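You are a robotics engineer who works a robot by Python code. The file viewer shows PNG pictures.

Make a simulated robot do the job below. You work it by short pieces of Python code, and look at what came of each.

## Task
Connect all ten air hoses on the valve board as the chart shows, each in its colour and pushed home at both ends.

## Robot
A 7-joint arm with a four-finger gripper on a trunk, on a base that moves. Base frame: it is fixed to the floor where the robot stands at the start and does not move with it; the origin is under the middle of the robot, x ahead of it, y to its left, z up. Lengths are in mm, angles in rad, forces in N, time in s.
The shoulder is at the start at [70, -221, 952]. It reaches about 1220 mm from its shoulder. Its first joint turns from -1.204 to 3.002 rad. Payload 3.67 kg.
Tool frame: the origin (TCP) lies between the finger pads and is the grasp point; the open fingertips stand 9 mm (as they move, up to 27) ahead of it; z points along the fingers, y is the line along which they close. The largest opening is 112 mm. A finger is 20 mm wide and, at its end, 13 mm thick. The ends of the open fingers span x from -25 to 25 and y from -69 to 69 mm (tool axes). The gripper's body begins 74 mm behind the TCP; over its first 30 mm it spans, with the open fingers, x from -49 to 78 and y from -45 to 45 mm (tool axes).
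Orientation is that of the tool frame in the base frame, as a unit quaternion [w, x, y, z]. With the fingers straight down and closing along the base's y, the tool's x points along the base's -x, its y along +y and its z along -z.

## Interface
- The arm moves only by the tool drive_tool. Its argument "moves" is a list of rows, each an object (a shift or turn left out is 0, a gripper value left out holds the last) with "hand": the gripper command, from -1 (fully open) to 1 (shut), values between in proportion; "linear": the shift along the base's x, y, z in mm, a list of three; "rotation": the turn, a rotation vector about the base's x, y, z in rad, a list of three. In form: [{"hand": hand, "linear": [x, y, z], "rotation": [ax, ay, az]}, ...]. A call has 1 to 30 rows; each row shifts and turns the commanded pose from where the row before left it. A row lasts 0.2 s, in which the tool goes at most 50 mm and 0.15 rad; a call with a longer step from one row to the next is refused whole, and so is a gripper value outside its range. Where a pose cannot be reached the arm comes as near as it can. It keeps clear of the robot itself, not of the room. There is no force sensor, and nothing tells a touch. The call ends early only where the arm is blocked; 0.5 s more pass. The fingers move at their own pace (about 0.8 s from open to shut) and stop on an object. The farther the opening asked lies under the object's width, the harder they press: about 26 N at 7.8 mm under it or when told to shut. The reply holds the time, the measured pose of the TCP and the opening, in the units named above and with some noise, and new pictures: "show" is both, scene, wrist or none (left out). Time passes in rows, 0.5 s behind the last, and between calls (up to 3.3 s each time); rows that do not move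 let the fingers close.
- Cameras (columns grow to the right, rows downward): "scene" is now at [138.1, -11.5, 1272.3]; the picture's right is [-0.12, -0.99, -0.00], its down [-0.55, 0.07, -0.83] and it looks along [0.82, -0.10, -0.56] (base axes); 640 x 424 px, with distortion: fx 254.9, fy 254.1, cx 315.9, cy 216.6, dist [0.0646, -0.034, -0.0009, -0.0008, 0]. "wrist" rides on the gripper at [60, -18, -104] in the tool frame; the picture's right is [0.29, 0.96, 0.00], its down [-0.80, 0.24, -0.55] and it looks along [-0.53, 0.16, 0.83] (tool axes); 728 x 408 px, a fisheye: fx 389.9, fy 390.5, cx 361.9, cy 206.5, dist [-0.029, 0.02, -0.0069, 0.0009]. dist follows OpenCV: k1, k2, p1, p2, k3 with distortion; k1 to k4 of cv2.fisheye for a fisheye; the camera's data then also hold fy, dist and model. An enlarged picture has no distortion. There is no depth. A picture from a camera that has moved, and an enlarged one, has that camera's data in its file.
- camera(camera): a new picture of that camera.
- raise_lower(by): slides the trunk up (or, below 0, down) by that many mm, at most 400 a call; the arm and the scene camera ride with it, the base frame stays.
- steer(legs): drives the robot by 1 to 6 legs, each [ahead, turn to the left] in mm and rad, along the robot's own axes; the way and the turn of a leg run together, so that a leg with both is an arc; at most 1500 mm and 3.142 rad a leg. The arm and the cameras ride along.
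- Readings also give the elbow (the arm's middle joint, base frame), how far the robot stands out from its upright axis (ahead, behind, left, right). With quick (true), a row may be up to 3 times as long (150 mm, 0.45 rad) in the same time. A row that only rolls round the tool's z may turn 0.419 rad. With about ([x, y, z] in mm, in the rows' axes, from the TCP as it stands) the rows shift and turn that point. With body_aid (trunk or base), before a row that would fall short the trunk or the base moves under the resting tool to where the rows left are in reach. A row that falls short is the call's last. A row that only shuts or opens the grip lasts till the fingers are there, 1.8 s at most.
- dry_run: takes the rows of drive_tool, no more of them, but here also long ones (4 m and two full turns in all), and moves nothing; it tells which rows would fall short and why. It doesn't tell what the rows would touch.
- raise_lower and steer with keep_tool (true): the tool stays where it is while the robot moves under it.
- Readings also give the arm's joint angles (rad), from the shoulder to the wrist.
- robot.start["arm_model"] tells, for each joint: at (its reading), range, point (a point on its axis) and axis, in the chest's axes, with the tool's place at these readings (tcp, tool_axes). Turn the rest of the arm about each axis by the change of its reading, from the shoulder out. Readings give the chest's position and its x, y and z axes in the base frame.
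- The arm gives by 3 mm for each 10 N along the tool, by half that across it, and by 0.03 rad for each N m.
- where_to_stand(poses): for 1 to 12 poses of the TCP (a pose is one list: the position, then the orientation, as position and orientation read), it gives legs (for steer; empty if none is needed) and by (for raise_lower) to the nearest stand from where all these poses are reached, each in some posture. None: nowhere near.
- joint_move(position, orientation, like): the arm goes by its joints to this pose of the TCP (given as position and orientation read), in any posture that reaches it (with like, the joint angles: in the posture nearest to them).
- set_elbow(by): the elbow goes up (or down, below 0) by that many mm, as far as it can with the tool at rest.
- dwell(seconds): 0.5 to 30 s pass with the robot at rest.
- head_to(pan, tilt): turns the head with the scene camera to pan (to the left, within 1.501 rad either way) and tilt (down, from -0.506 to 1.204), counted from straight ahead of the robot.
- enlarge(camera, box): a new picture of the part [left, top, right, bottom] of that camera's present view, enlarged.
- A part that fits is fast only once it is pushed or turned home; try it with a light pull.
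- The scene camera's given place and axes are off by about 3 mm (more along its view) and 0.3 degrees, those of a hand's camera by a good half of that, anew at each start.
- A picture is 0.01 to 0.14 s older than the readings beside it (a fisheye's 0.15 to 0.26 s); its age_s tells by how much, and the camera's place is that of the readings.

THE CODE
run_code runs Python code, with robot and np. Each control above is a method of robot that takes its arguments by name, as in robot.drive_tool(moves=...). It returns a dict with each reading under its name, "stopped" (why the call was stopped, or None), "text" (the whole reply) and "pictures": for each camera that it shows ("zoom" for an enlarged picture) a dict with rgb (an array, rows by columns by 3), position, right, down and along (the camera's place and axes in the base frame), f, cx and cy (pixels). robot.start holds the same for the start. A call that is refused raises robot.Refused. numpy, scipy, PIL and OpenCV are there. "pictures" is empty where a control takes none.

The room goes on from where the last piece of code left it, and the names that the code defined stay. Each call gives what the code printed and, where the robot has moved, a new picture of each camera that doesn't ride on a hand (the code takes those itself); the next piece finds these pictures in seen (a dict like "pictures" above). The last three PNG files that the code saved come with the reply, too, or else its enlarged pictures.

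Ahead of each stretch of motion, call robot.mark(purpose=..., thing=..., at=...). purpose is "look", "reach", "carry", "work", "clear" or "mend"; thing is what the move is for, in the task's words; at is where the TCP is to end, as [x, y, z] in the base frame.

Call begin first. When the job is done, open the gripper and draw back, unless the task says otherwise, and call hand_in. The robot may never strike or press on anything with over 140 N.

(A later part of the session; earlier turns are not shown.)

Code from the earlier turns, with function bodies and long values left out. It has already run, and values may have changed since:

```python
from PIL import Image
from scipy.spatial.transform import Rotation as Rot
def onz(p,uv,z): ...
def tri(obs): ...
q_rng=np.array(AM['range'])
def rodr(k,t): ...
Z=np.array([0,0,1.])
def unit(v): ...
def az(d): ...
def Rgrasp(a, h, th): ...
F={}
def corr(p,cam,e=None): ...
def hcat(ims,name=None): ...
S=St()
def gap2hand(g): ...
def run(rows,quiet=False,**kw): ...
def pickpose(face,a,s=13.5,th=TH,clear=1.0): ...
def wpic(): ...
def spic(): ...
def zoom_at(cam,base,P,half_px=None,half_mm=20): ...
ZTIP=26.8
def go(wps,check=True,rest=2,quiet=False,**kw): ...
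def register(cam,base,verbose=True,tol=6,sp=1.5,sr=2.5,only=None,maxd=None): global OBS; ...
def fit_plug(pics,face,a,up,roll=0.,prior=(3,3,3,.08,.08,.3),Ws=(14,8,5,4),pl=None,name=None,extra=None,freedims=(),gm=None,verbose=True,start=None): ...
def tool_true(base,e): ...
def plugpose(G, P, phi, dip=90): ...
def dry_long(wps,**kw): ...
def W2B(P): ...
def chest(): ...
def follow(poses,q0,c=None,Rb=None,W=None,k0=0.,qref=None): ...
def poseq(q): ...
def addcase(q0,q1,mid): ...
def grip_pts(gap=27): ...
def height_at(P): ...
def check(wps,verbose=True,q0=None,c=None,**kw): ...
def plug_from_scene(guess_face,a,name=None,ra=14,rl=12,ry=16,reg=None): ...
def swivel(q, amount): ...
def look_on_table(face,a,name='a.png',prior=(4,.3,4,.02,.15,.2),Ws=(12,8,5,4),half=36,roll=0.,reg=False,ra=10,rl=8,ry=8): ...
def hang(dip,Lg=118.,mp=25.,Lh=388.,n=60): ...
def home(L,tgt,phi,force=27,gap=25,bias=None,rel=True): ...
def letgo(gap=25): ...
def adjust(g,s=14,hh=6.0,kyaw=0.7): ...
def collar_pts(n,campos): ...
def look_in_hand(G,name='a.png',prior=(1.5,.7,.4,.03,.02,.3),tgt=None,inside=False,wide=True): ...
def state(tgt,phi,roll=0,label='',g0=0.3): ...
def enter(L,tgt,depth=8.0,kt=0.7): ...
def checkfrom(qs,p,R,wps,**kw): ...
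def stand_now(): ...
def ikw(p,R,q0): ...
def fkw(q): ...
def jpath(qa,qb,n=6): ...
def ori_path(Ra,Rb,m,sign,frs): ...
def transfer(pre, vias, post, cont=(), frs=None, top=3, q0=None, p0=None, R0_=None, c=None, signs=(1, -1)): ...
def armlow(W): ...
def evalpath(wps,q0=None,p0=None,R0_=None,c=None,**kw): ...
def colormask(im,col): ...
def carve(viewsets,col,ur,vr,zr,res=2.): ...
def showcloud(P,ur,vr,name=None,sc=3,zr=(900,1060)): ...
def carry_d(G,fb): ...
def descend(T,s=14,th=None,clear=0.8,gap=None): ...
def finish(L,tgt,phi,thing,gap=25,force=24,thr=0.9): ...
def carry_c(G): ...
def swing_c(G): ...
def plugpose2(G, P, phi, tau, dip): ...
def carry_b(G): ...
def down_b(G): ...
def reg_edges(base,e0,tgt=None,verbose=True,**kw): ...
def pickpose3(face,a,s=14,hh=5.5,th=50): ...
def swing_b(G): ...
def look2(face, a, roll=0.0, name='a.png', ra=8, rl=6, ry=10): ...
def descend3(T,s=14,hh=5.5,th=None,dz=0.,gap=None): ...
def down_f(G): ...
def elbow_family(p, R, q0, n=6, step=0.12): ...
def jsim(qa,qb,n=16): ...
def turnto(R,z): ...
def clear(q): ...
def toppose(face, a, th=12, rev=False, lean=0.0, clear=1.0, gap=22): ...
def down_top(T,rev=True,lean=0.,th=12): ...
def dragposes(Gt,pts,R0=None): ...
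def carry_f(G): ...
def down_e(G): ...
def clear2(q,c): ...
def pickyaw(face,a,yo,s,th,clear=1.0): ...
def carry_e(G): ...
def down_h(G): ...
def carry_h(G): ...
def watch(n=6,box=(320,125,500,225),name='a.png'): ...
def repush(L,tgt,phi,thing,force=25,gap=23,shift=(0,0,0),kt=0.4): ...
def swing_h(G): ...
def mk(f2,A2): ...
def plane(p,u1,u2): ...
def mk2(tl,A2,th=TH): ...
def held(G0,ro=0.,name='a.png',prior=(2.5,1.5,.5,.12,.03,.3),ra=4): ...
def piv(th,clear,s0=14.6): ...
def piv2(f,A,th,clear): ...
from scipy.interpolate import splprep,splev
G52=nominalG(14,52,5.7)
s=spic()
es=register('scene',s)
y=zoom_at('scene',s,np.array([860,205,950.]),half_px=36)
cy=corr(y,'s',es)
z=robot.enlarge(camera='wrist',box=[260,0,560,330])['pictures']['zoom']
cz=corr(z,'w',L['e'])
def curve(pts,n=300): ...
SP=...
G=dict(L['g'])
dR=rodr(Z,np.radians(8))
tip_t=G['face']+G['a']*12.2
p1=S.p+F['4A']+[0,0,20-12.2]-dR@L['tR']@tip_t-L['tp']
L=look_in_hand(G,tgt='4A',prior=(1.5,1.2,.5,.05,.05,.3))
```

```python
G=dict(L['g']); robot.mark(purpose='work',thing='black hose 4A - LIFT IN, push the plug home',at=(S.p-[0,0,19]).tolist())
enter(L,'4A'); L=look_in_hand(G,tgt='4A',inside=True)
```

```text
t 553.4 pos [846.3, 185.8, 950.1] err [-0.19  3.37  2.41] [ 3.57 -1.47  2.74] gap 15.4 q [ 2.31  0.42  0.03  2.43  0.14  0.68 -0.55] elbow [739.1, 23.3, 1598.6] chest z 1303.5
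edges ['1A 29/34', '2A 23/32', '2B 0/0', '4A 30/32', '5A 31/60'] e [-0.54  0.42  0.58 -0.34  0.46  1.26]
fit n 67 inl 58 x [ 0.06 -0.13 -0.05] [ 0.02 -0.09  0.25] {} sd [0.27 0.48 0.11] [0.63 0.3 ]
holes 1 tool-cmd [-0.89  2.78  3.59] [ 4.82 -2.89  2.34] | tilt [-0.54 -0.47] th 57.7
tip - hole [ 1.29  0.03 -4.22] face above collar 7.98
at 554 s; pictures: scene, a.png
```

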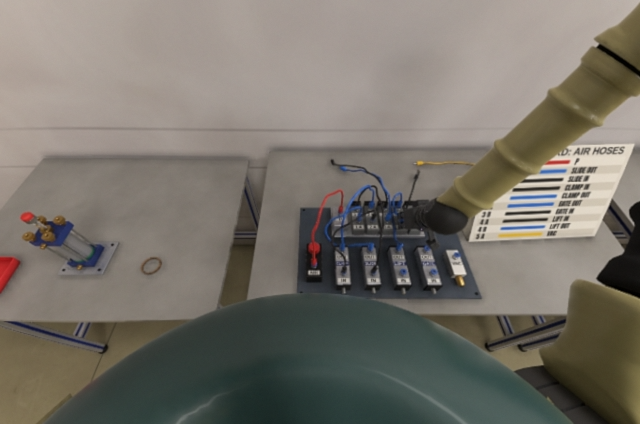

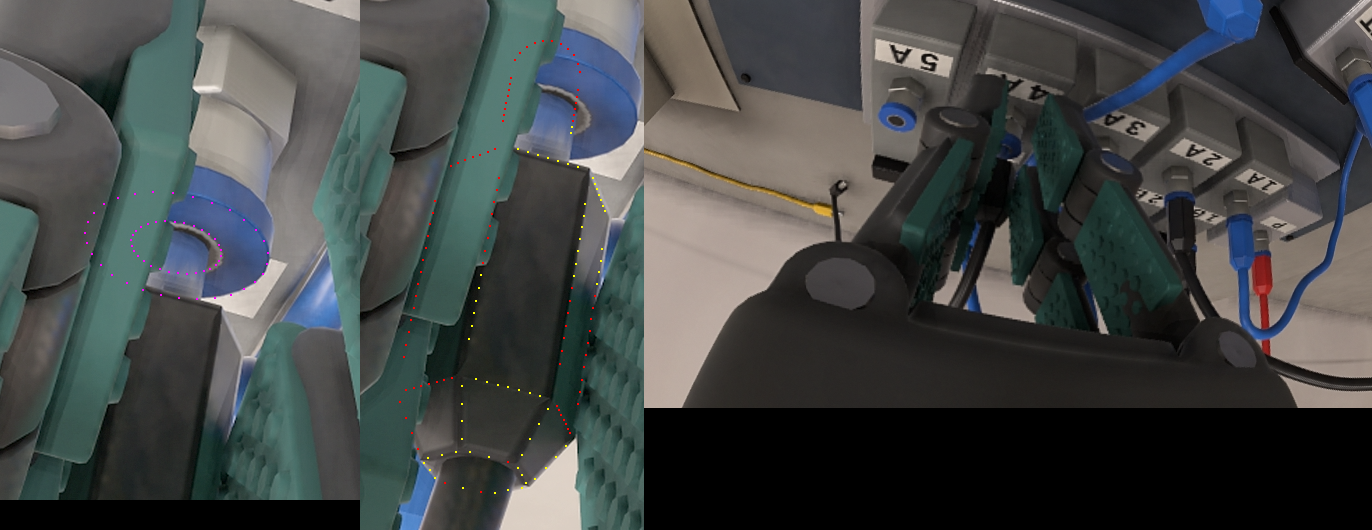

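```python
finish(L,'4A',188,'black hose 4A - LIFT IN',gap=22,force=26,thr=0.6)
```

```text
t 555.4 pos [846.3, 185.4, 942.8] err [-1.72  2.73  8.68] [  4.47 -24.24   4.11] gap 15.4 q [ 2.29  0.42  0.03  2.42  0.14  0.68 -0.55] elbow [743.8, 19.3, 1590.5] chest z 1304.5
push gap 0.31 inl 47 tool-cmd [-2.45  2.48  8.71] rot [  4.2  -21.51   5.15] face in tool [-13.24   0.05  34.65]
t 556.6 pos [844.6, 183.2, 940.8] err [-1.85  0.82  1.91] [2.98 3.22 4.67] gap 21.5 q [ 2.29  0.43  0.03  2.42  0.13  0.68 -0.55] elbow [745.6, 23.2, 1586.3] chest z 1302.8
released gap 0.04 inl 97 tool-cmd [-2.01  2.21  3.04] rot [3.41 1.85 6.39] face in tool [-14.82   0.36  34.75]
at 557 s; pictures: scene, a.png
```

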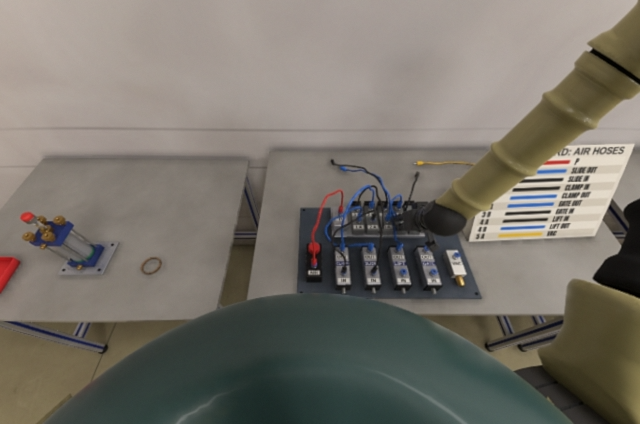

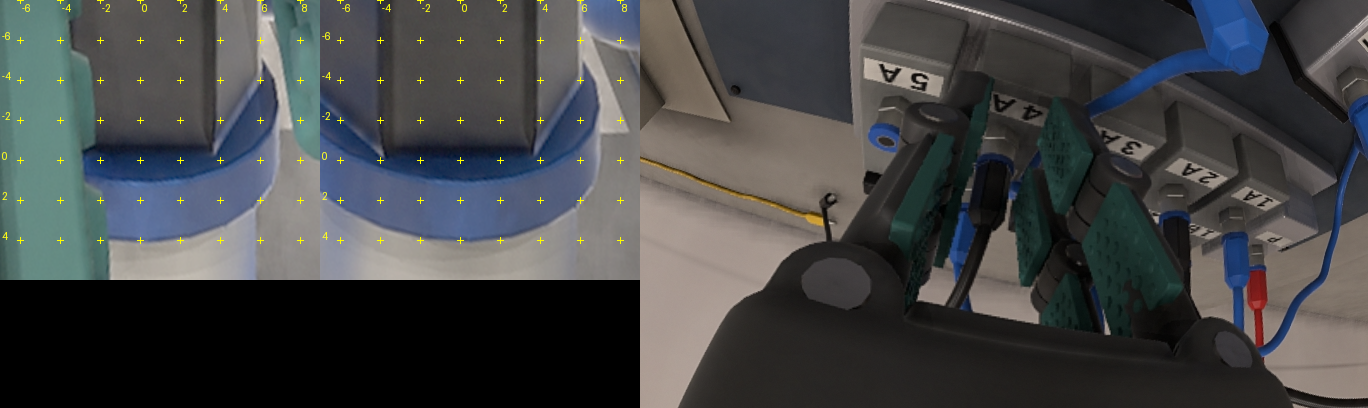

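```python
s=spic(); es=register('scene',s); y=zoom_at('scene',s,np.array([1140,120,880.]),half_px=20); cy=corr(y,'s',es)
w=S.w; z=robot.enlarge(camera='wrist',box=[150,165,230,245])['pictures']['zoom']; cz=corr(z,'w',L['e'])
Image.fromarray(y['rgb']).point(lambda v:int(255*(v/255)**0.7)).resize((1280,844),Image.LANCZOS).save('a.png'); Image.fromarray(z['rgb']).point(lambda v:int(255*(v/255)**0.7)).save('b.png')
```

```text
reg scene 3 ['LIFT IN', 'GATE IN', 'VAC'] e [ 0.52  0.04 -0.11  0.26 -0.27  0.64] rms 0.28
at 557 s; pictures: a.png, b.png
```

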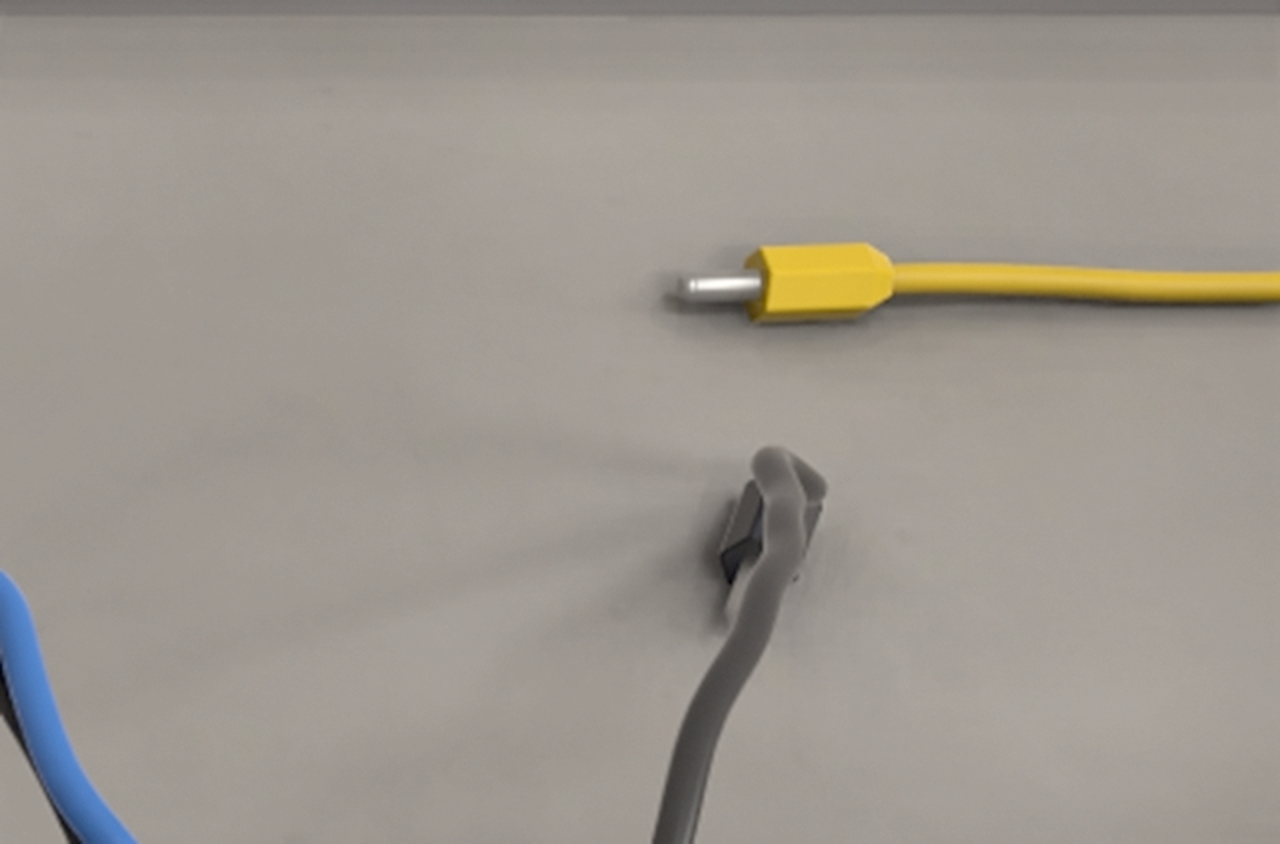

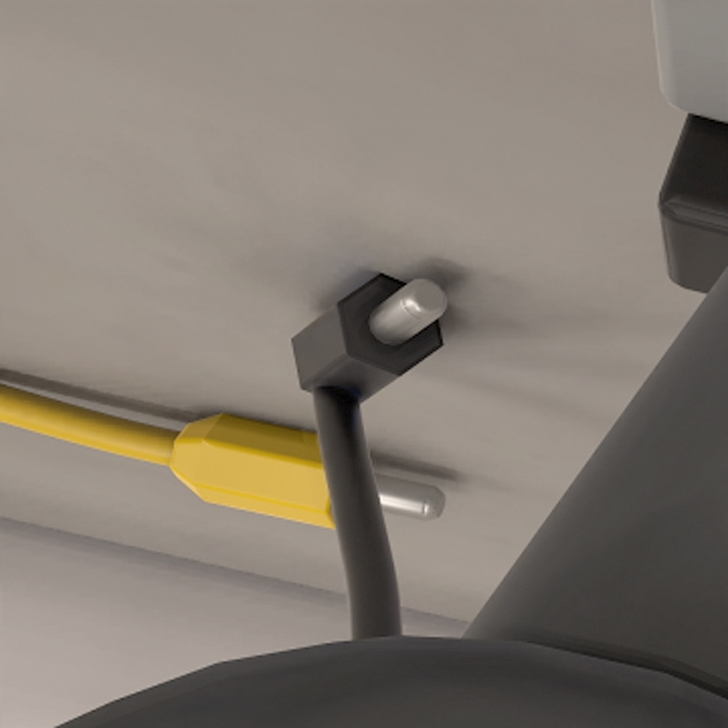

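```python
tipg,r_=tri([(cy,(735/2,610/2)),(cz,(430,298))]); print('tip',tipg,r_)
faceg,r_=tri([(cy,(752/2,565/2)),(cz,(388,328))]); print('face',faceg,r_)
SP=curve([(805,495),(790,470),(772,462),(782,520),(768,590),(735,665),(697,735),(675,840)])/2
for u in ((335,392),(342,450),(355,510),(370,570),(378,630)):
    b=sorted([(tri([(cy,p_),(cz,u)])+(p_,)) for p_ in SP],key=lambda o:o[1][0])[:60]; seen_=[]
    for X,res,p_ in b:
        if res[0]<1.2 and all(np.linalg.norm(p_-q)>20 for q in seen_): seen_.append(p_); print(u,(p_*2).round(),X.round(1),res)
gG=fit_plug([cy,cz],faceg,unit(tipg-faceg),Z,name='',prior=(4,3,4,.2,.2,.4),Ws=(14,8,5,4)); print(gG['face'],gG['a'],np.degrees(np.arctan2(gG['a'][1],gG['a'][0]))); hcat(S.fitims,'a.png')
```

```text
tip [1123.79   98.8   854.96] [0.25, 0.25]
face [1134.75   94.25  856.53] [0.38, 0.38]
(335, 392) [784. 466.] [1158.6   87.   859.7] [0.04, 0.04]
(335, 392) [781. 517.] [1138.3   90.9  866.3] [0.88, 0.88]
(342, 450) [782. 465.] [1145.5   92.7  872.2] [0.02, 0.02]
(342, 450) [782. 518.] [1125.    96.4  878.4] [0.8, 0.8]
(355, 510) [778. 463.] [1133.5   98.7  883.8] [0.04, 0.04]
(355, 510) [781. 515.] [1114.3  101.6  889.4] [0.4, 0.4]
(370, 570) [771. 462.] [1122.1  104.6  894.5] [0.0, 0.0]
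(370, 570) [778. 502.] [1107.6  106.3  898.6] [0.01, 0.01]
(370, 570) [783. 542.] [1093.6  108.1  902.5] [0.15, 0.15]
(378, 630) [775. 494.] [1099.8  110.6  907.8] [0.0, 0.0]
(378, 630) [783. 539.] [1084.5  112.3  911.8] [0.01, 0.01]
fit n 233 inl 166 x [ 0.6  -0.69 -0.2 ] [ 4.67 -1.76 -2.21] {} sd [0.41 0.25 0.13] [0.48 0.44]
[1134.03   94.    856.58] [-0.93  0.35 -0.05] 159.224913003155
at 557 s; pictures: a.png
```

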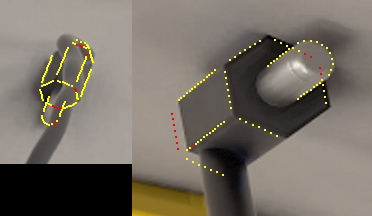

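```python
hp=np.array([1138.,96.5,879.]); AH=336
def hosepose(P,A,th=10):
    R=Rgrasp(az(A),Z,th); return np.array(P,float)-R@np.array([15,0,ZTIP-7]),R
pp,Rp=hosepose(hp,AH); print(pp,'C1',pp+Rp@[-25,0,ZTIP],'C2',pp+Rp@[25,0,ZTIP])
tail0=np.array([1158,85,858.]); rel=Rp.T@(tail0-pp)
def tailpose(x,y,A,dz=0):
    R=rodr(Z,np.radians(A-AH))@Rp; return np.array([x,y,858+dz])-R@rel,R
drag=[(pp,Rp),tailpose(1180,112,343),tailpose(1212,145,351,1),tailpose(1218,166,354,1),tailpose(1200,174,355),tailpose(1176,176,356)]
f_=np.array([1201,170,856.2]); pit=[pickpose(f_,az(348),s=20,th=30,clear=12),pickpose(f_,az(348),s=14,th=52)]
sw=[plugpose(G52,*x) for x in [(f_+[-8,4,45],348,8),((1120,175,1010),336,42),((1000,190,1120),305,70),((840,185,1130),284,85),((715,192,1040),277,90),(F['LIFT IN']+[0,0,24],276.5,90)]]
pre=[(S.p+[0,0,60],S.R),(S.p+[10,-3,150],rodr(az(278),np.radians(-14))@S.R)]; print(pre[1][1][:,2])
w_=transfer(pre,[(980,170,1140),(1095,120,1070)],[(pp+[-4,2,95],Rp),(pp+[0,0,50],Rp)],cont=[drag+pit+sw])
print(dry_long(w_+drag+pit+sw))
```

```text
[1121.36  103.91  895.89] C1 [1103.12  112.03  865.16] C2 [1148.11   92.    873.84]
[ 0.3   0.04 -0.95]
96 1 [ 0.73 -0.01 -0.69] [1.97 0.75 0.65 1.57 1.72 0.89 1.22] {'rows': 33, 'miss': 0.1, 'chart': 85, 'low': 142, 'mar': 0.06, 'dq': 0.27, 'elbow': [754, -106, 1429]} [{'rows': 31, 'miss': 0.1, 'chart': 60, 'low': 9, 'mar': 0.11, 'dq': 0.31, 'elbow': [426, -324, 1282]}]
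157 -1 [ 0.05 -0.31 -0.95] [ 2.15  0.36  0.1   1.57 -0.73 -0.49 -2.25] {'rows': 25, 'miss': 0.1, 'chart': 102, 'low': 142, 'mar': 0.06, 'dq': 0.29, 'elbow': [790, 56, 1538]} [{'rows': 31, 'miss': 18.0, 'chart': 93, 'low': 14, 'mar': 0.0, 'dq': 0.28, 'elbow': [596, -203, 1534]}]
158 1 [ 0.47  0.51 -0.73] [ 1.98 -0.27 -0.64  1.57  1.13 -0.66  2.7 ] {'rows': 34, 'miss': 0.1, 'chart': 61, 'low': 142, 'mar': 0.06, 'dq': 0.28, 'elbow': [807, 357, 1476]} [{'rows': 31, 'miss': 15.4, 'chart': 101, 'low': 23, 'mar': 0.08, 'dq': 0.59, 'elbow': [538, -265, 1467]}]
(69, 3, 'every row is in reach')
at 557 s; pictures: scene
```

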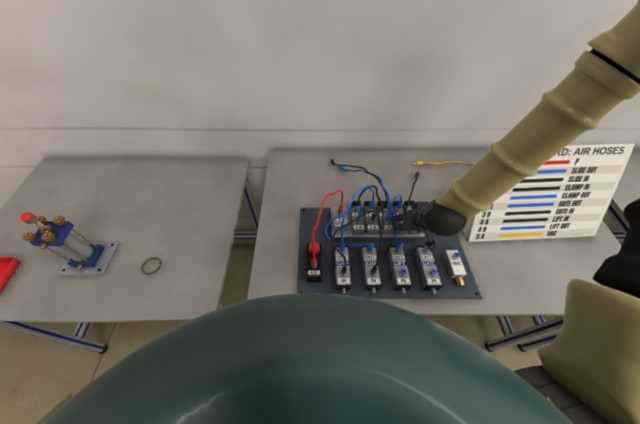

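```python
w_=transfer(pre,[(980,170,1140),(1095,120,1070)],[(pp+[-4,2,95],Rp),(pp+[0,0,50],Rp)],cont=[drag+pit],signs=(-1,))
c0,q0_,i0=evalpath(w_); c1_,q1,i1=evalpath(drag,q0_[-1],*w_[-1]); c2,q2,i2=evalpath(pit,q1[-1],*drag[-1]); print(i1,i2,q2[-1])
for v in ([(f_+[-8,4,45],348,8),((1120,175,1010),336,42),((1000,190,1120),305,70),((840,185,1130),284,85),((715,192,1040),277,90),(F['LIFT IN']+[0,0,24],276.5,90)],
          [(f_+[-8,4,45],348,8),((1120,175,1010),336,42),((1000,185,1110),308,70),((850,170,1095),292,85),((725,185,1010),286,90),(F['LIFT IN']+[0,0,24],285,90)],
          [(f_+[-8,4,45],348,8),((1120,175,1010),336,42),((1000,185,1110),310,70),((850,160,1085),298,85),((730,175,1000),293,90),(F['LIFT IN']+[0,0,24],292,90)]):
    sw=[plugpose(G52,*x) for x in v]; c3,q3,i3=evalpath(sw,q2[-1],*pit[-1]); print(i3,q3[-1]); print(np.round(q3[-8::2],2))
print(q_rng)
```

```text
133 -1 [ 0.05 -0.31 -0.95] [ 2.15  0.36  0.1   1.57 -0.73 -0.49 -2.25] {'rows': 25, 'miss': 0.1, 'chart': 102, 'low': 142, 'mar': 0.06, 'dq': 0.29, 'elbow': [790, 56, 1538]} [{'rows': 12, 'miss': 17.2, 'chart': 93, 'low': 5, 'mar': 0.0, 'dq': 0.23, 'elbow': [801, 426, 1392]}]
141 -1 [-0.14 -0.58 -0.8 ] [ 2.15  0.35  0.08  1.57 -0.69 -0.48 -2.28] {'rows': 27, 'miss': 0.4, 'chart': 102, 'low': 143, 'mar': 0.0, 'dq': 0.29, 'elbow': [791, 64, 1540]} [{'rows': 12, 'miss': 12.5, 'chart': 94, 'low': 5, 'mar': 0.0, 'dq': 0.22, 'elbow': [800, 426, 1393]}]
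149 -1 [ 0.37 -0.29 -0.88] [ 2.15  0.38  0.11  1.57 -0.77 -0.5  -2.23] {'rows': 25, 'miss': 0.1, 'chart': 102, 'low': 142, 'mar': 0.06, 'dq': 0.28, 'elbow': [789, 49, 1536]} [{'rows': 12, 'miss': 22.2, 'chart': 92, 'low': 5, 'mar': 0.0, 'dq': 0.25, 'elbow': [801, 426, 1391]}]
{'rows': 7, 'miss': 0.1, 'chart': 94, 'low': 166, 'mar': 0.49, 'dq': 0.12, 'elbow': [817, 75, 1490]} {'rows': 8, 'miss': 17.6, 'chart': 145, 'low': 5, 'mar': 0.0, 'dq': 0.21, 'elbow': [800, 426, 1392]} [ 1.82 -0.4  -0.58  1.68 -0.08  0.55 -2.23]
{'rows': 22, 'miss': 0.1, 'chart': 107, 'low': 29, 'mar': 0.01, 'dq': 0.23, 'elbow': [604, -194, 1542]} [ 2.52  0.89 -0.19  2.39 -0.1  -0.26 -2.12]
[[ 2.73  0.6  -0.07  2.1  -0.02 -0.77 -1.99]
 [ 2.79  0.7  -0.17  2.28 -0.02 -0.61 -2.01]
 [ 2.75  0.8  -0.25  2.4  -0.04 -0.43 -2.06]
 [ 2.56  0.88 -0.2   2.39 -0.09 -0.29 -2.11]]
{'rows': 21, 'miss': 0.1, 'chart': 80, 'low': 29, 'mar': 0.01, 'dq': 0.23, 'elbow': [624, -175, 1548]} [ 2.47  0.85 -0.14  2.34 -0.13 -0.36 -2.18]
[[ 2.61  0.59 -0.01  1.98 -0.09 -0.86 -2.09]
 [ 2.67  0.69 -0.1   2.15 -0.07 -0.72 -2.09]
 [ 2.66  0.77 -0.18  2.3  -0.09 -0.55 -2.13]
 [ 2.51  0.84 -0.15  2.34 -0.12 -0.39 -2.17]]
{'rows': 21, 'miss': 0.1, 'chart': 70, 'low': 29, 'mar': 0.01, 'dq': 0.23, 'elbow': [640, -159, 1552]} [ 2.44  0.81 -0.11  2.31 -0.16 -0.44 -2.22]
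[[ 2.58  0.59  0.01  1.94 -0.12 -0.9  -2.15]
 [ 2.62  0.68 -0.07  2.1  -0.11 -0.8  -2.16]
 [ 2.61  0.76 -0.14  2.24 -0.13 -0.64 -2.19]
 [ 2.48  0.8  -0.12  2.3  -0.15 -0.47 -2.21]]
[[-1.15  2.97]
 [-0.4   2.57]
 [-2.57  2.57]
 [ 0.03  2.51]
 [-2.86  2.86]
 [-2.01  2.01]
 [-3.    3.  ]]
at 557 s; pictures: none, as the robot has not moved
```

```python
def dragJ(): return [tailpose(1178,112,343),tailpose(1208,150,352,1),tailpose(1218,183,358,1),tailpose(1202,194,360),tailpose(1176,188,361)]
drag=[(pp,Rp)]+dragJ(); f_=np.array([1202,188,856.2]); pit=[pickpose(f_,az(360),s=20,th=30,clear=12),pickpose(f_,az(360),s=14,th=52)]
w_=transfer(pre,[(980,170,1140),(1095,120,1070)],[(pp+[-4,2,95],Rp),(pp+[0,0,55],Rp)],cont=[drag+pit],signs=(-1,))
print(dry_long(w_+drag+pit))
```

```text
69 -1 [ 0.05 -0.31 -0.95] [ 2.15  0.36  0.1   1.58 -0.73 -0.5  -2.26] {'rows': 25, 'miss': 0.1, 'chart': 102, 'low': 142, 'mar': 0.06, 'dq': 0.28, 'elbow': [788, 55, 1541]} [{'rows': 12, 'miss': 0.1, 'chart': 94, 'low': 9, 'mar': 0.07, 'dq': 0.29, 'elbow': [812, 393, 1412]}]
72 -1 [ 0.37 -0.29 -0.88] [ 2.15  0.38  0.11  1.58 -0.77 -0.51 -2.23] {'rows': 25, 'miss': 0.1, 'chart': 102, 'low': 142, 'mar': 0.06, 'dq': 0.28, 'elbow': [787, 49, 1539]} [{'rows': 12, 'miss': 0.1, 'chart': 93, 'low': 8, 'mar': 0.06, 'dq': 0.3, 'elbow': [810, 400, 1408]}]
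73 -1 [-0.12 -0.01 -0.99] [ 2.15  0.38  0.12  1.58 -0.78 -0.51 -2.22] {'rows': 25, 'miss': 0.1, 'chart': 102, 'low': 142, 'mar': 0.06, 'dq': 0.29, 'elbow': [786, 46, 1538]} [{'rows': 12, 'miss': 0.1, 'chart': 93, 'low': 8, 'mar': 0.05, 'dq': 0.3, 'elbow': [809, 402, 1406]}]
(39, 2, 'every row is in reach')
at 557 s; pictures: scene
```

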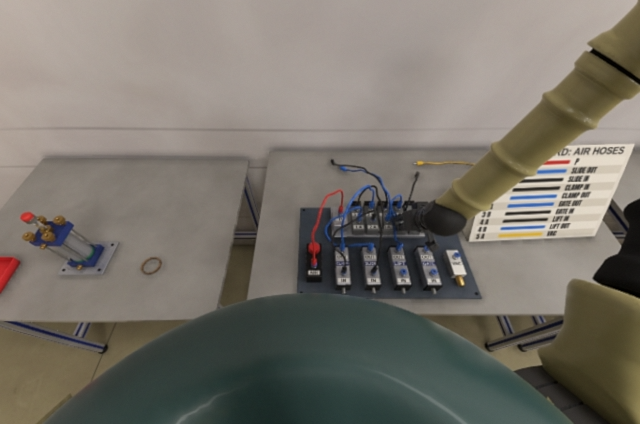

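```python
robot.mark(purpose='reach',thing='black hose 4A - LIFT IN, hose beside the loose plug',at=pp.tolist())
ww=[tuple(x[:2])+((gap2hand(30),) if i>=2 else ()) for i,x in enumerate(w_)]
go(ww)
w=wpic(); Image.fromarray(w['rgb']).point(lambda v:int(255*(v/255)**0.7)).save('a.png')
s=spic(); y=zoom_at('scene',s,np.array([1020,150,930.]),half_px=50); cy=corr(y,'s',es); Image.fromarray(y['rgb']).point(lambda v:int(255*(v/255)**0.7)).resize((1280,844),Image.LANCZOS).save('b.png')
```

```text
t 562.7 pos [1122.5, 106.5, 952.9] err [1.14 2.59 2.01] [-2.84  3.08 -4.21] gap 29.7 q [ 2.15  0.36  0.1   1.58 -0.75 -0.5  -2.24] elbow [786.7, 55.5, 1541.3] chest z 1303.3
at 563 s; pictures: scene, a.png, b.png
```

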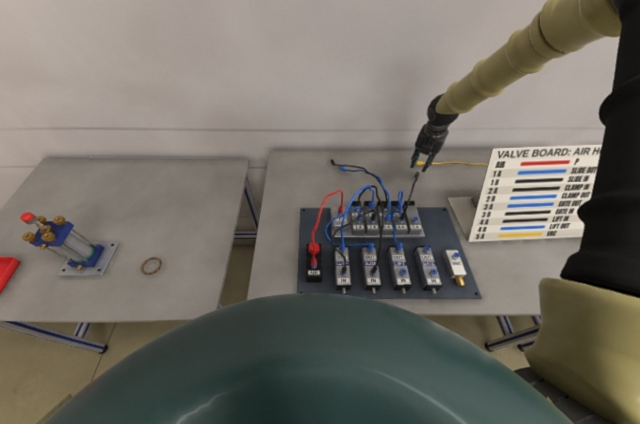

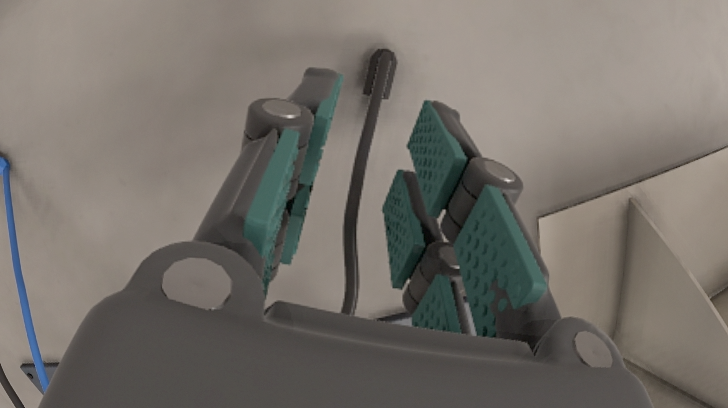

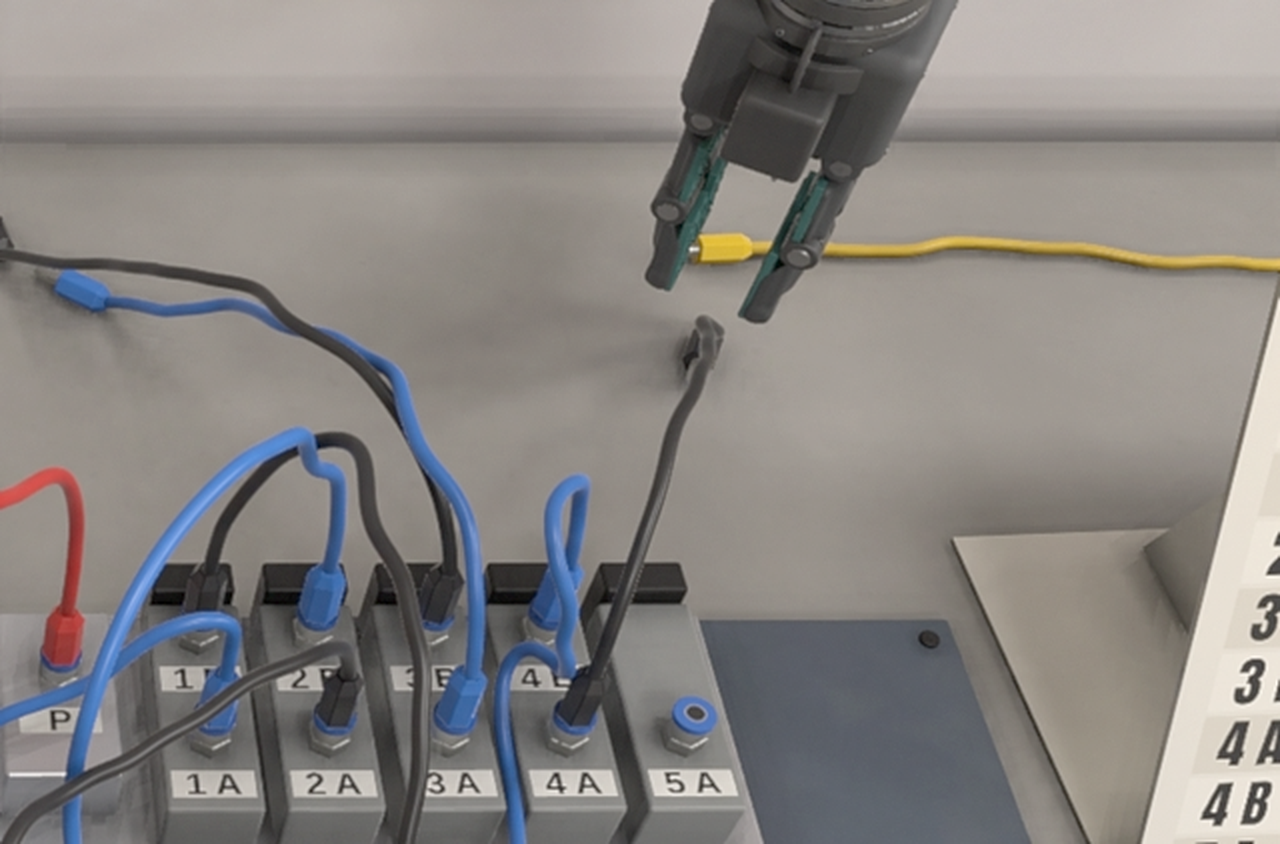

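```python
tp,tR=tool_true(w,np.zeros(6)); cw=corr(w,'w',np.zeros(6)); print(tp-S.p)
SP=curve([(716,336),(706,322),(708,345),(703,375),(685,405),(670,445),(660,490),(640,560)])/2
for u in ((383,58),(378,90),(371,120),(363,155),(355,195),(350,240),(351,290)):
    b=sorted([(tri([(cy,p_),(cw,u)])+(p_,)) for p_ in SP],key=lambda o:o[1][0])[:60]; seen_=[]
    for X,res,p_ in b:
        if res[0]<1.5 and all(np.linalg.norm(p_-q)>15 for q in seen_): seen_.append(p_); print(u,(p_*2).round(),X.round(1),res,'in final tool',(Rp.T@(X-pp)).round(1))
```

```text
[-0.1   4.31  2.39]
(383, 58) [708. 323.] [1154.2   89.2  864. ] [0.01, 0.01] in final tool [29.8  0.1 37.7]
(383, 58) [684. 406.] [1151.1   83.9  810.3] [0.01, 0.01] in final tool [19.9  6.2 90.4]
(383, 58) [653. 517.] [1146.6   76.2  732.2] [0.1, 0.1] in final tool [  5.4  15.1 167.2]
(378, 90) [686. 402.] [1133.    91.4  831.3] [0.01, 0.01] in final tool [ 4.3  6.7 66.4]
(378, 90) [706. 330.] [1138.9   94.6  873.4] [0.02, 0.02] in final tool [15.6  1.3 25.5]
(378, 90) [654. 513.] [1123.3   86.3  761.3] [0.38, 0.38] in final tool [-14.6  15.3 134.1]
(371, 120) [681. 412.] [1116.9   98.4  840.8] [0.0, 0.0] in final tool [-11.4   6.8  53.9]
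(371, 120) [641. 558.] [1098.3   94.1  754.6] [0.0, 0.0] in final tool [-41.4  18.3 136.1]
(371, 120) [706. 326.] [1126.9  100.7  887.2] [0.01, 0.01] in final tool [4.8 0.7 9.7]
(371, 120) [661. 483.] [1108.1   96.4  800. ] [0.01, 0.01] in final tool [-25.6  12.3  92.9]
(363, 155) [672. 439.] [1096.7  105.9  843.1] [0.05, 0.05] in final tool [-32.2   8.2  47.9]
(363, 155) [706. 323.] [1114.5  106.7  901. ] [0.21, 0.21] in final tool [-6.4  0.3 -6.3]
(355, 195) [672. 436.] [1079.7  113.5  862.5] [0.31, 0.31] in final tool [-47.2   8.2  25.6]
(355, 195) [706. 322.] [1101.1  112.4  913.7] [0.4, 0.4] in final tool [-18.5   0.5 -21.3]
(350, 240) [661. 488.] [1049.8  121.   860. ] [0.0, 0.0] in final tool [-77.5  13.5  22.8]
(350, 240) [642. 554.] [1034.1  122.5  831.9] [0.0, 0.0] in final tool [-97.1  18.5  47.9]
(350, 240) [682. 411.] [1067.4  119.2  891.4] [0.01, 0.01] in final tool [-55.5   7.9  -5.3]
(350, 240) [707. 322.] [1087.2  117.3  926.8] [0.02, 0.02] in final tool [-30.8   1.7 -36.8]
(351, 290) [708. 357.] [1063.5  120.4  929.3] [0.01, 0.01] in final tool [-52.9   8.5 -43.2]
(351, 290) [698. 385.] [1056.2  121.7  919.2] [0.56, 0.56] in final tool [-61.7  10.2 -34.5]
at 563 s; pictures: none, as the robot has not moved
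```

```python
eb=tp-S.p; pp=pp-az(AH)*8; rel=Rp.T@(tail0+[1,2,0]-pp)
go([(pp-eb,Rp)],v=24,acc=8,rest=0,quiet=True); run([{'hand':1.0},{'hand':1.0}])
w=wpic(); s=spic(); y=zoom_at('scene',s,np.array([1130,100,885.]),half_px=18)
hcat([Image.fromarray(w['rgb']).point(lambda v:int(255*(v/255)**0.7)),Image.fromarray(y['rgb']).point(lambda v:int(255*(v/255)**0.7))],'a.png')
```

```text
t 565.5 pos [1115.3, 104.5, 895.2] err [1.14 1.65 1.7 ] [-2.84  3.08 -4.21] gap 5.3 q [ 2.07  0.35  0.09  1.56 -0.76 -0.43 -2.21] elbow [807.9, 63.2, 1506.0] chest z 1302.6
at 566 s; pictures: scene, a.png
```

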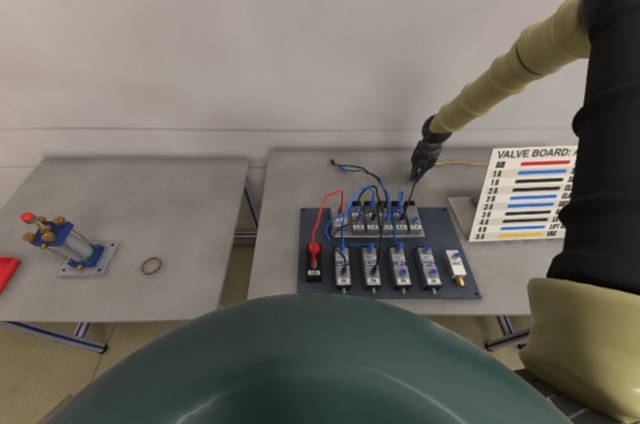

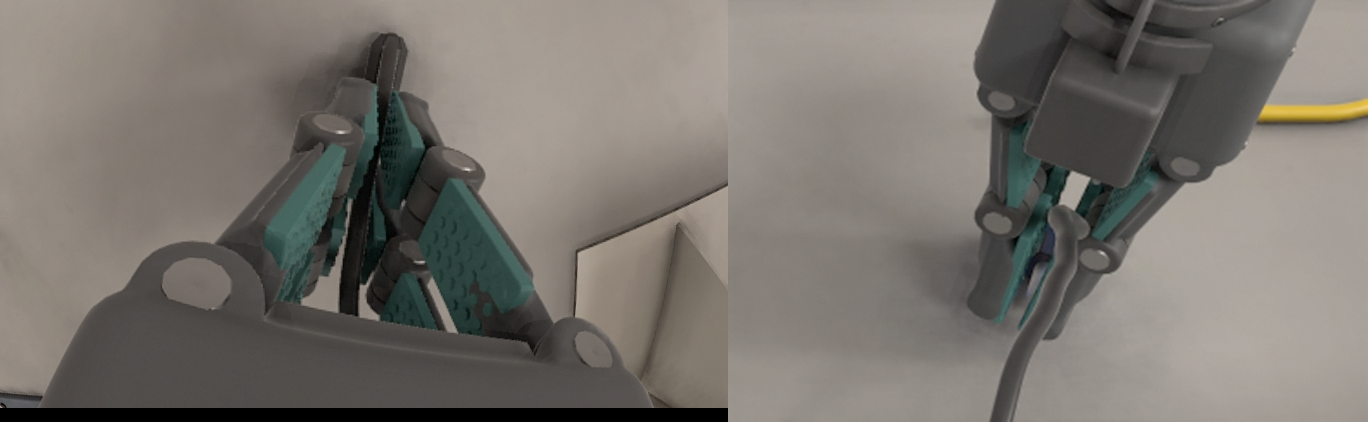

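```python
dr_=[(p-eb+[0,0,1.5],R) for p,R in dragJ()]
robot.mark(purpose='carry',thing='black hose 4A - LIFT IN, swing the loose plug round',at=dr_[-1][0].tolist())
go(dr_,v=20,acc=8,blend=0.3)
w=wpic(); s=spic(); y=zoom_at('scene',s,np.array([1100,185,900.]),half_px=36)
hcat([Image.fromarray(w['rgb']).point(lambda v:int(255*(v/255)**0.7)),Image.fromarray(y['rgb']).point(lambda v:int(255*(v/255)**0.7))],'a.png')
```

```text
t 567.8 pos [1126.9, 184.7, 895.4] err [0.05 1.73 0.4 ] [-3.37 -1.75 -1.69] gap 5.3 q [ 2.04  0.36  0.24  1.55 -0.88 -0.46 -2.51] elbow [815.9, 63.8, 1490.7] chest z 1302.6
at 568 s; pictures: scene, a.png
```

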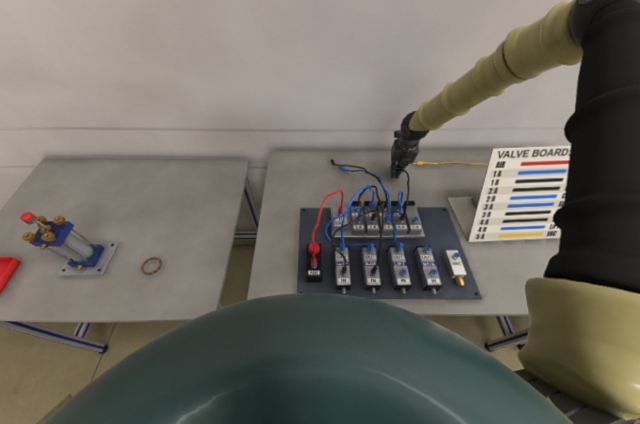

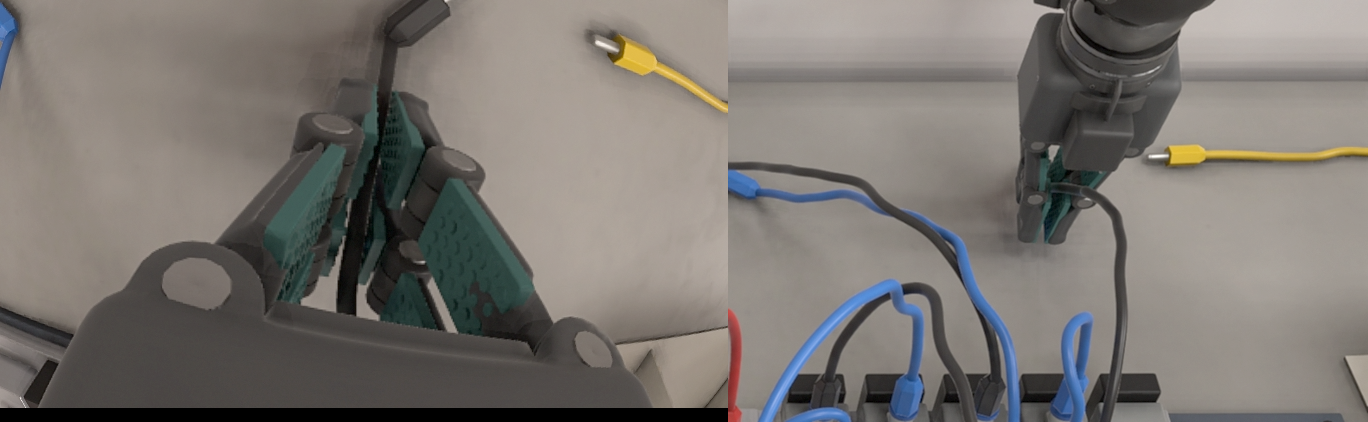

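```python
tp,tR=tool_true(w,np.zeros(6)); cw=corr(w,'w',np.zeros(6)); eb=tp-S.p; print(eb)
t_=onz(cw,(392,38),857); f_=onz(cw,(441,6),856.2); print(t_,f_,np.degrees(np.arctan2(*(f_-t_)[1::-1])),np.linalg.norm(f_-t_))
z=robot.enlarge(camera='wrist',box=[360,0,470,90])['pictures']['zoom']; cz=corr(z,'w',np.zeros(6))
gG=fit_plug([cz],f_,unit((f_-t_)*[1,1,0]),Z,name='',prior=(3,.5,3,.05,.15,.3),Ws=(20,12,8,5,4)); print(gG['face'],np.degrees(np.arctan2(gG['a'][1],gG['a'][0]))); hcat([Image.fromarray(z['rgb'])]+S.fitims,'a.png')
for A_ in (335,345,355):
    pk=pickyaw(gG['face'],gG['a'],A_-360-np.degrees(np.arctan2(gG['a'][1],gG['a'][0])),14,52); mid=(S.p*.5+pk[0]*.5+[0,0,3],Rot.from_rotvec(Rot.from_matrix(pk[1]@S.R.T).as_rotvec()*.5).as_matrix()@S.R)
    print(A_,evalpath([mid,pk])[2],dry_long([mid,pk]))
```

```text
[0.41 1.31 0.57]
[1174.35  186.    857.  ] [1193.54  171.69  856.2 ] -36.701829310101594 23.945057035837873
fit n 115 inl 93 x [ 0.96 -0.7  -1.16] [ 0.49 -5.18  4.73] {} sd [0.07 0.29 0.04] [0.5  0.19]
[1195.5   172.8   855.58] -31.537506355893555
335 {'rows': 8, 'miss': 122.1, 'chart': 131, 'low': -2, 'mar': 0.0, 'dq': 0.26, 'elbow': [808, 423, 1365]} (9, 1, 'every row is in reach')
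345 {'rows': 8, 'miss': 26.1, 'chart': 141, 'low': 6, 'mar': 0.0, 'dq': 0.23, 'elbow': [800, 426, 1400]} (9, 1, 'every row is in reach')
355 {'rows': 7, 'miss': 0.1, 'chart': 140, 'low': 6, 'mar': 0.01, 'dq': 0.3, 'elbow': [804, 421, 1398]} (8, 1, 'every row is in reach')
at 568 s; pictures: scene, a.png
```

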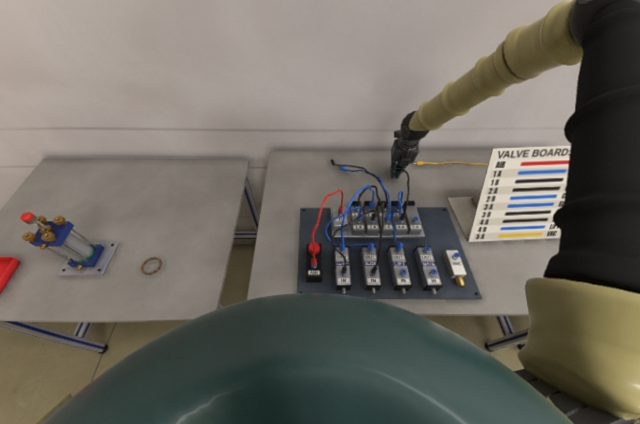

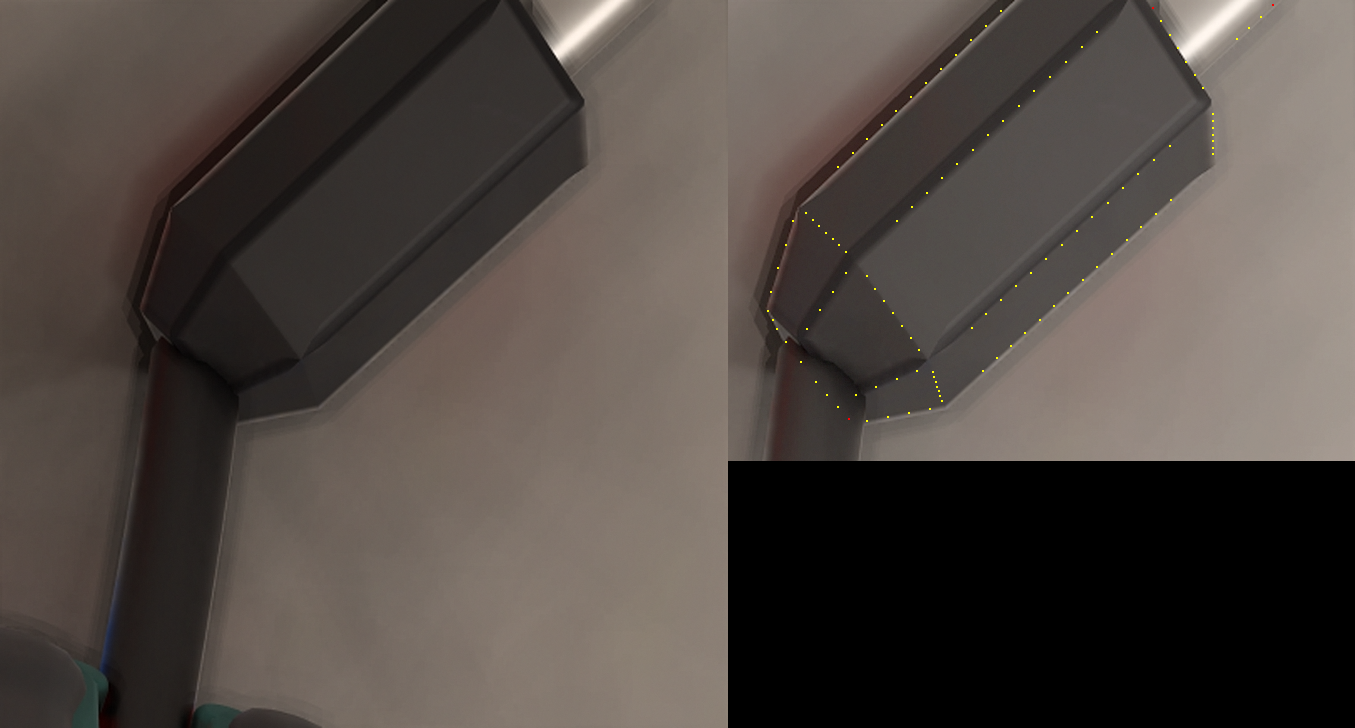

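```python
go([(S.p+[-5,-9,0],S.R)],v=10,acc=6,rest=1,quiet=True)
w=wpic(); z=robot.enlarge(camera='wrist',box=[345,0,455,90])['pictures']['zoom']; cz=corr(z,'w',np.zeros(6)); cw=corr(w,'w',np.zeros(6))
t_=onz(cw,(390,40),857); best=None
for A_ in (-20,-10,0,10):
    g_=fit_plug([cz],t_*[1,1,0]+az(A_)*25+[0,0,856.2],az(A_),Z,name='',prior=(3,.5,3,.05,.15,.3),Ws=(20,12,8,5,4)); print(g_['face'],np.degrees(np.arctan2(g_['a'][1],g_['a'][0])))
hcat([Image.fromarray(w['rgb']),Image.fromarray(z['rgb'])],'a.png')
```

```text
fit n 97 inl 81 x [ 0.63 -0.48 -1.19] [ 0.03 -5.64  4.81] {} sd [0.06 0.38 0.06] [0.42 0.22]
[1192.92  171.86  855.72] -14.382745828779974
fit n 78 inl 59 x [ 0.6  -0.26  1.37] [ 0.07  4.2  -0.39] {} sd [0.05 0.46 0.08] [0.46 0.24]
[1192.95  172.06  855.95] -14.187604259815368
fit n 29 inl 23 x [ 0.1  -0.03  1.22] [ 0.98  1.54 -5.97] {} sd [0.14 0.46 0.08] [1.49 0.43]
[1193.23  177.08  856.34] -1.538829291920393
fit n 41 inl 27 x [ 0.79 -0.02  1.52] [  2.7    5.57 -13.52] {} sd [0.08 0.47 0.11] [1.25 0.5 ]
[1193.91  180.58  856.65] 4.447707805945896
at 569 s; pictures: scene, a.png
```

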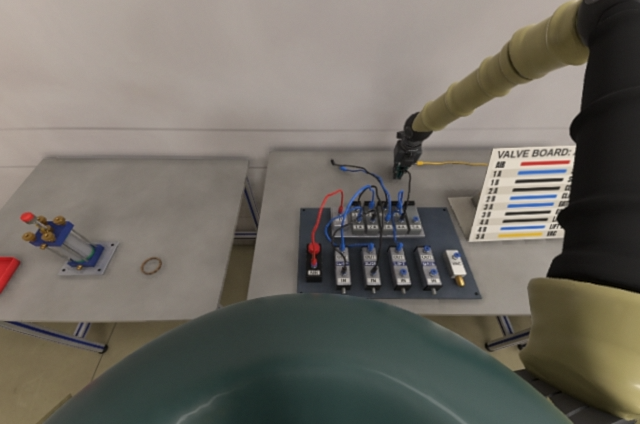

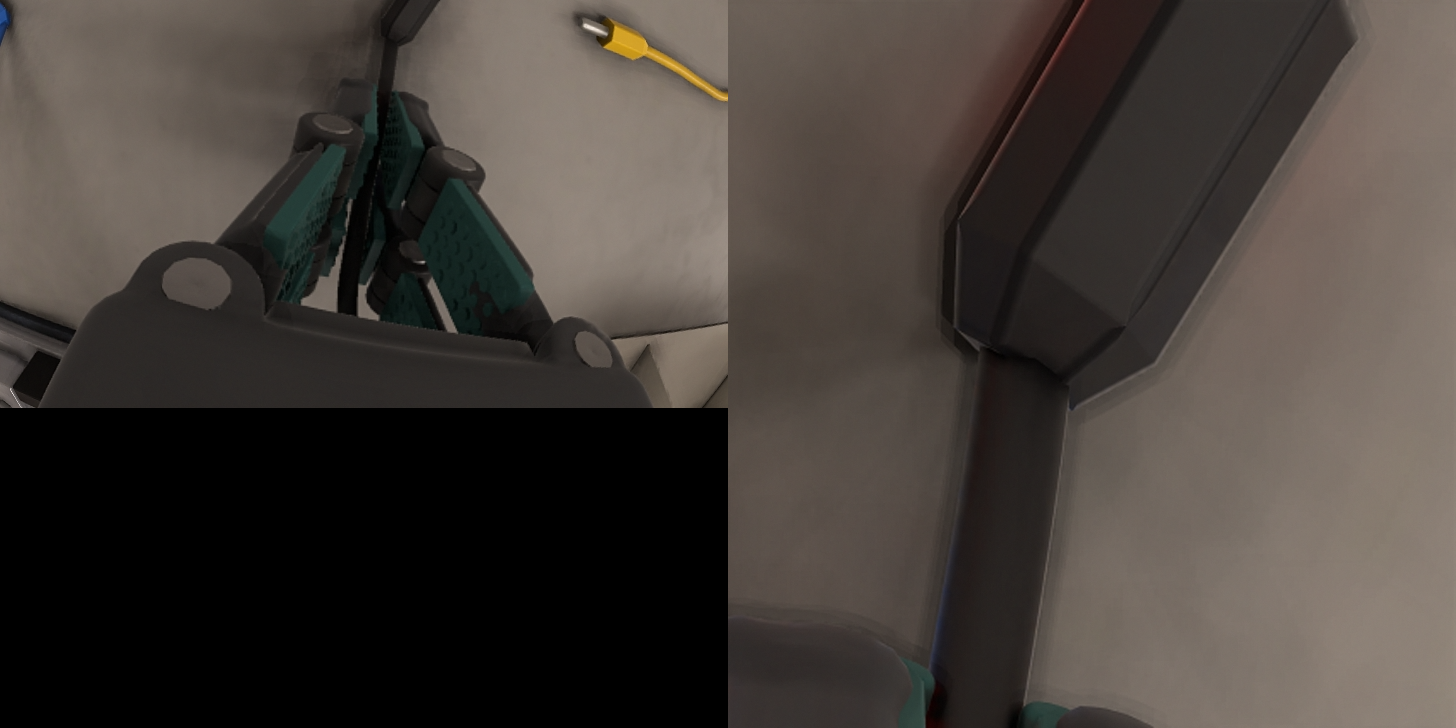

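```python
fG=np.array([1193,172,856.2]); aG=az(-14.3)
pk=pickyaw(fG,aG,10,15,26,clear=17)
robot.mark(purpose='reach',thing='black hose 4A - LIFT IN, second plug',at=pickyaw(fG,aG,10,14,52)[0].tolist())
run([{'hand':gap2hand(24)}],quiet=True)
go([(pk[0]-eb,pk[1])],v=24,acc=8)
T=look_on_table(fG,aG,ra=14,rl=10,ry=24,half=45)
s=spic(); y=zoom_at('scene',s,np.array([1100,175,900.]),half_px=36); Image.fromarray(y['rgb']).point(lambda v:int(255*(v/255)**0.7)).save('b.png')
```

```text
t 571.2 pos [1190.5, 175.1, 902.2] err [1.86 2.19 1.03] [-6.07  1.92  3.83] gap 24.2 q [ 2.04  0.14 -0.01  1.52 -0.92 -0.1  -2.21] elbow [826.4, 165.8, 1502.1] chest z 1304.2
fit n 150 inl 124 x [ 0.12 -0.06 -0.27] [0.27 0.49 4.62] {} sd [0.07 0.27 0.07] [0.8  0.28]
face [1196.92  170.68  856.18] az -14.8 dip -0.3 tool-cmd [1.12 3.19 1.  ] [-6.38  3.84  3.23]
at 571 s; pictures: scene, a.png, b.png
```

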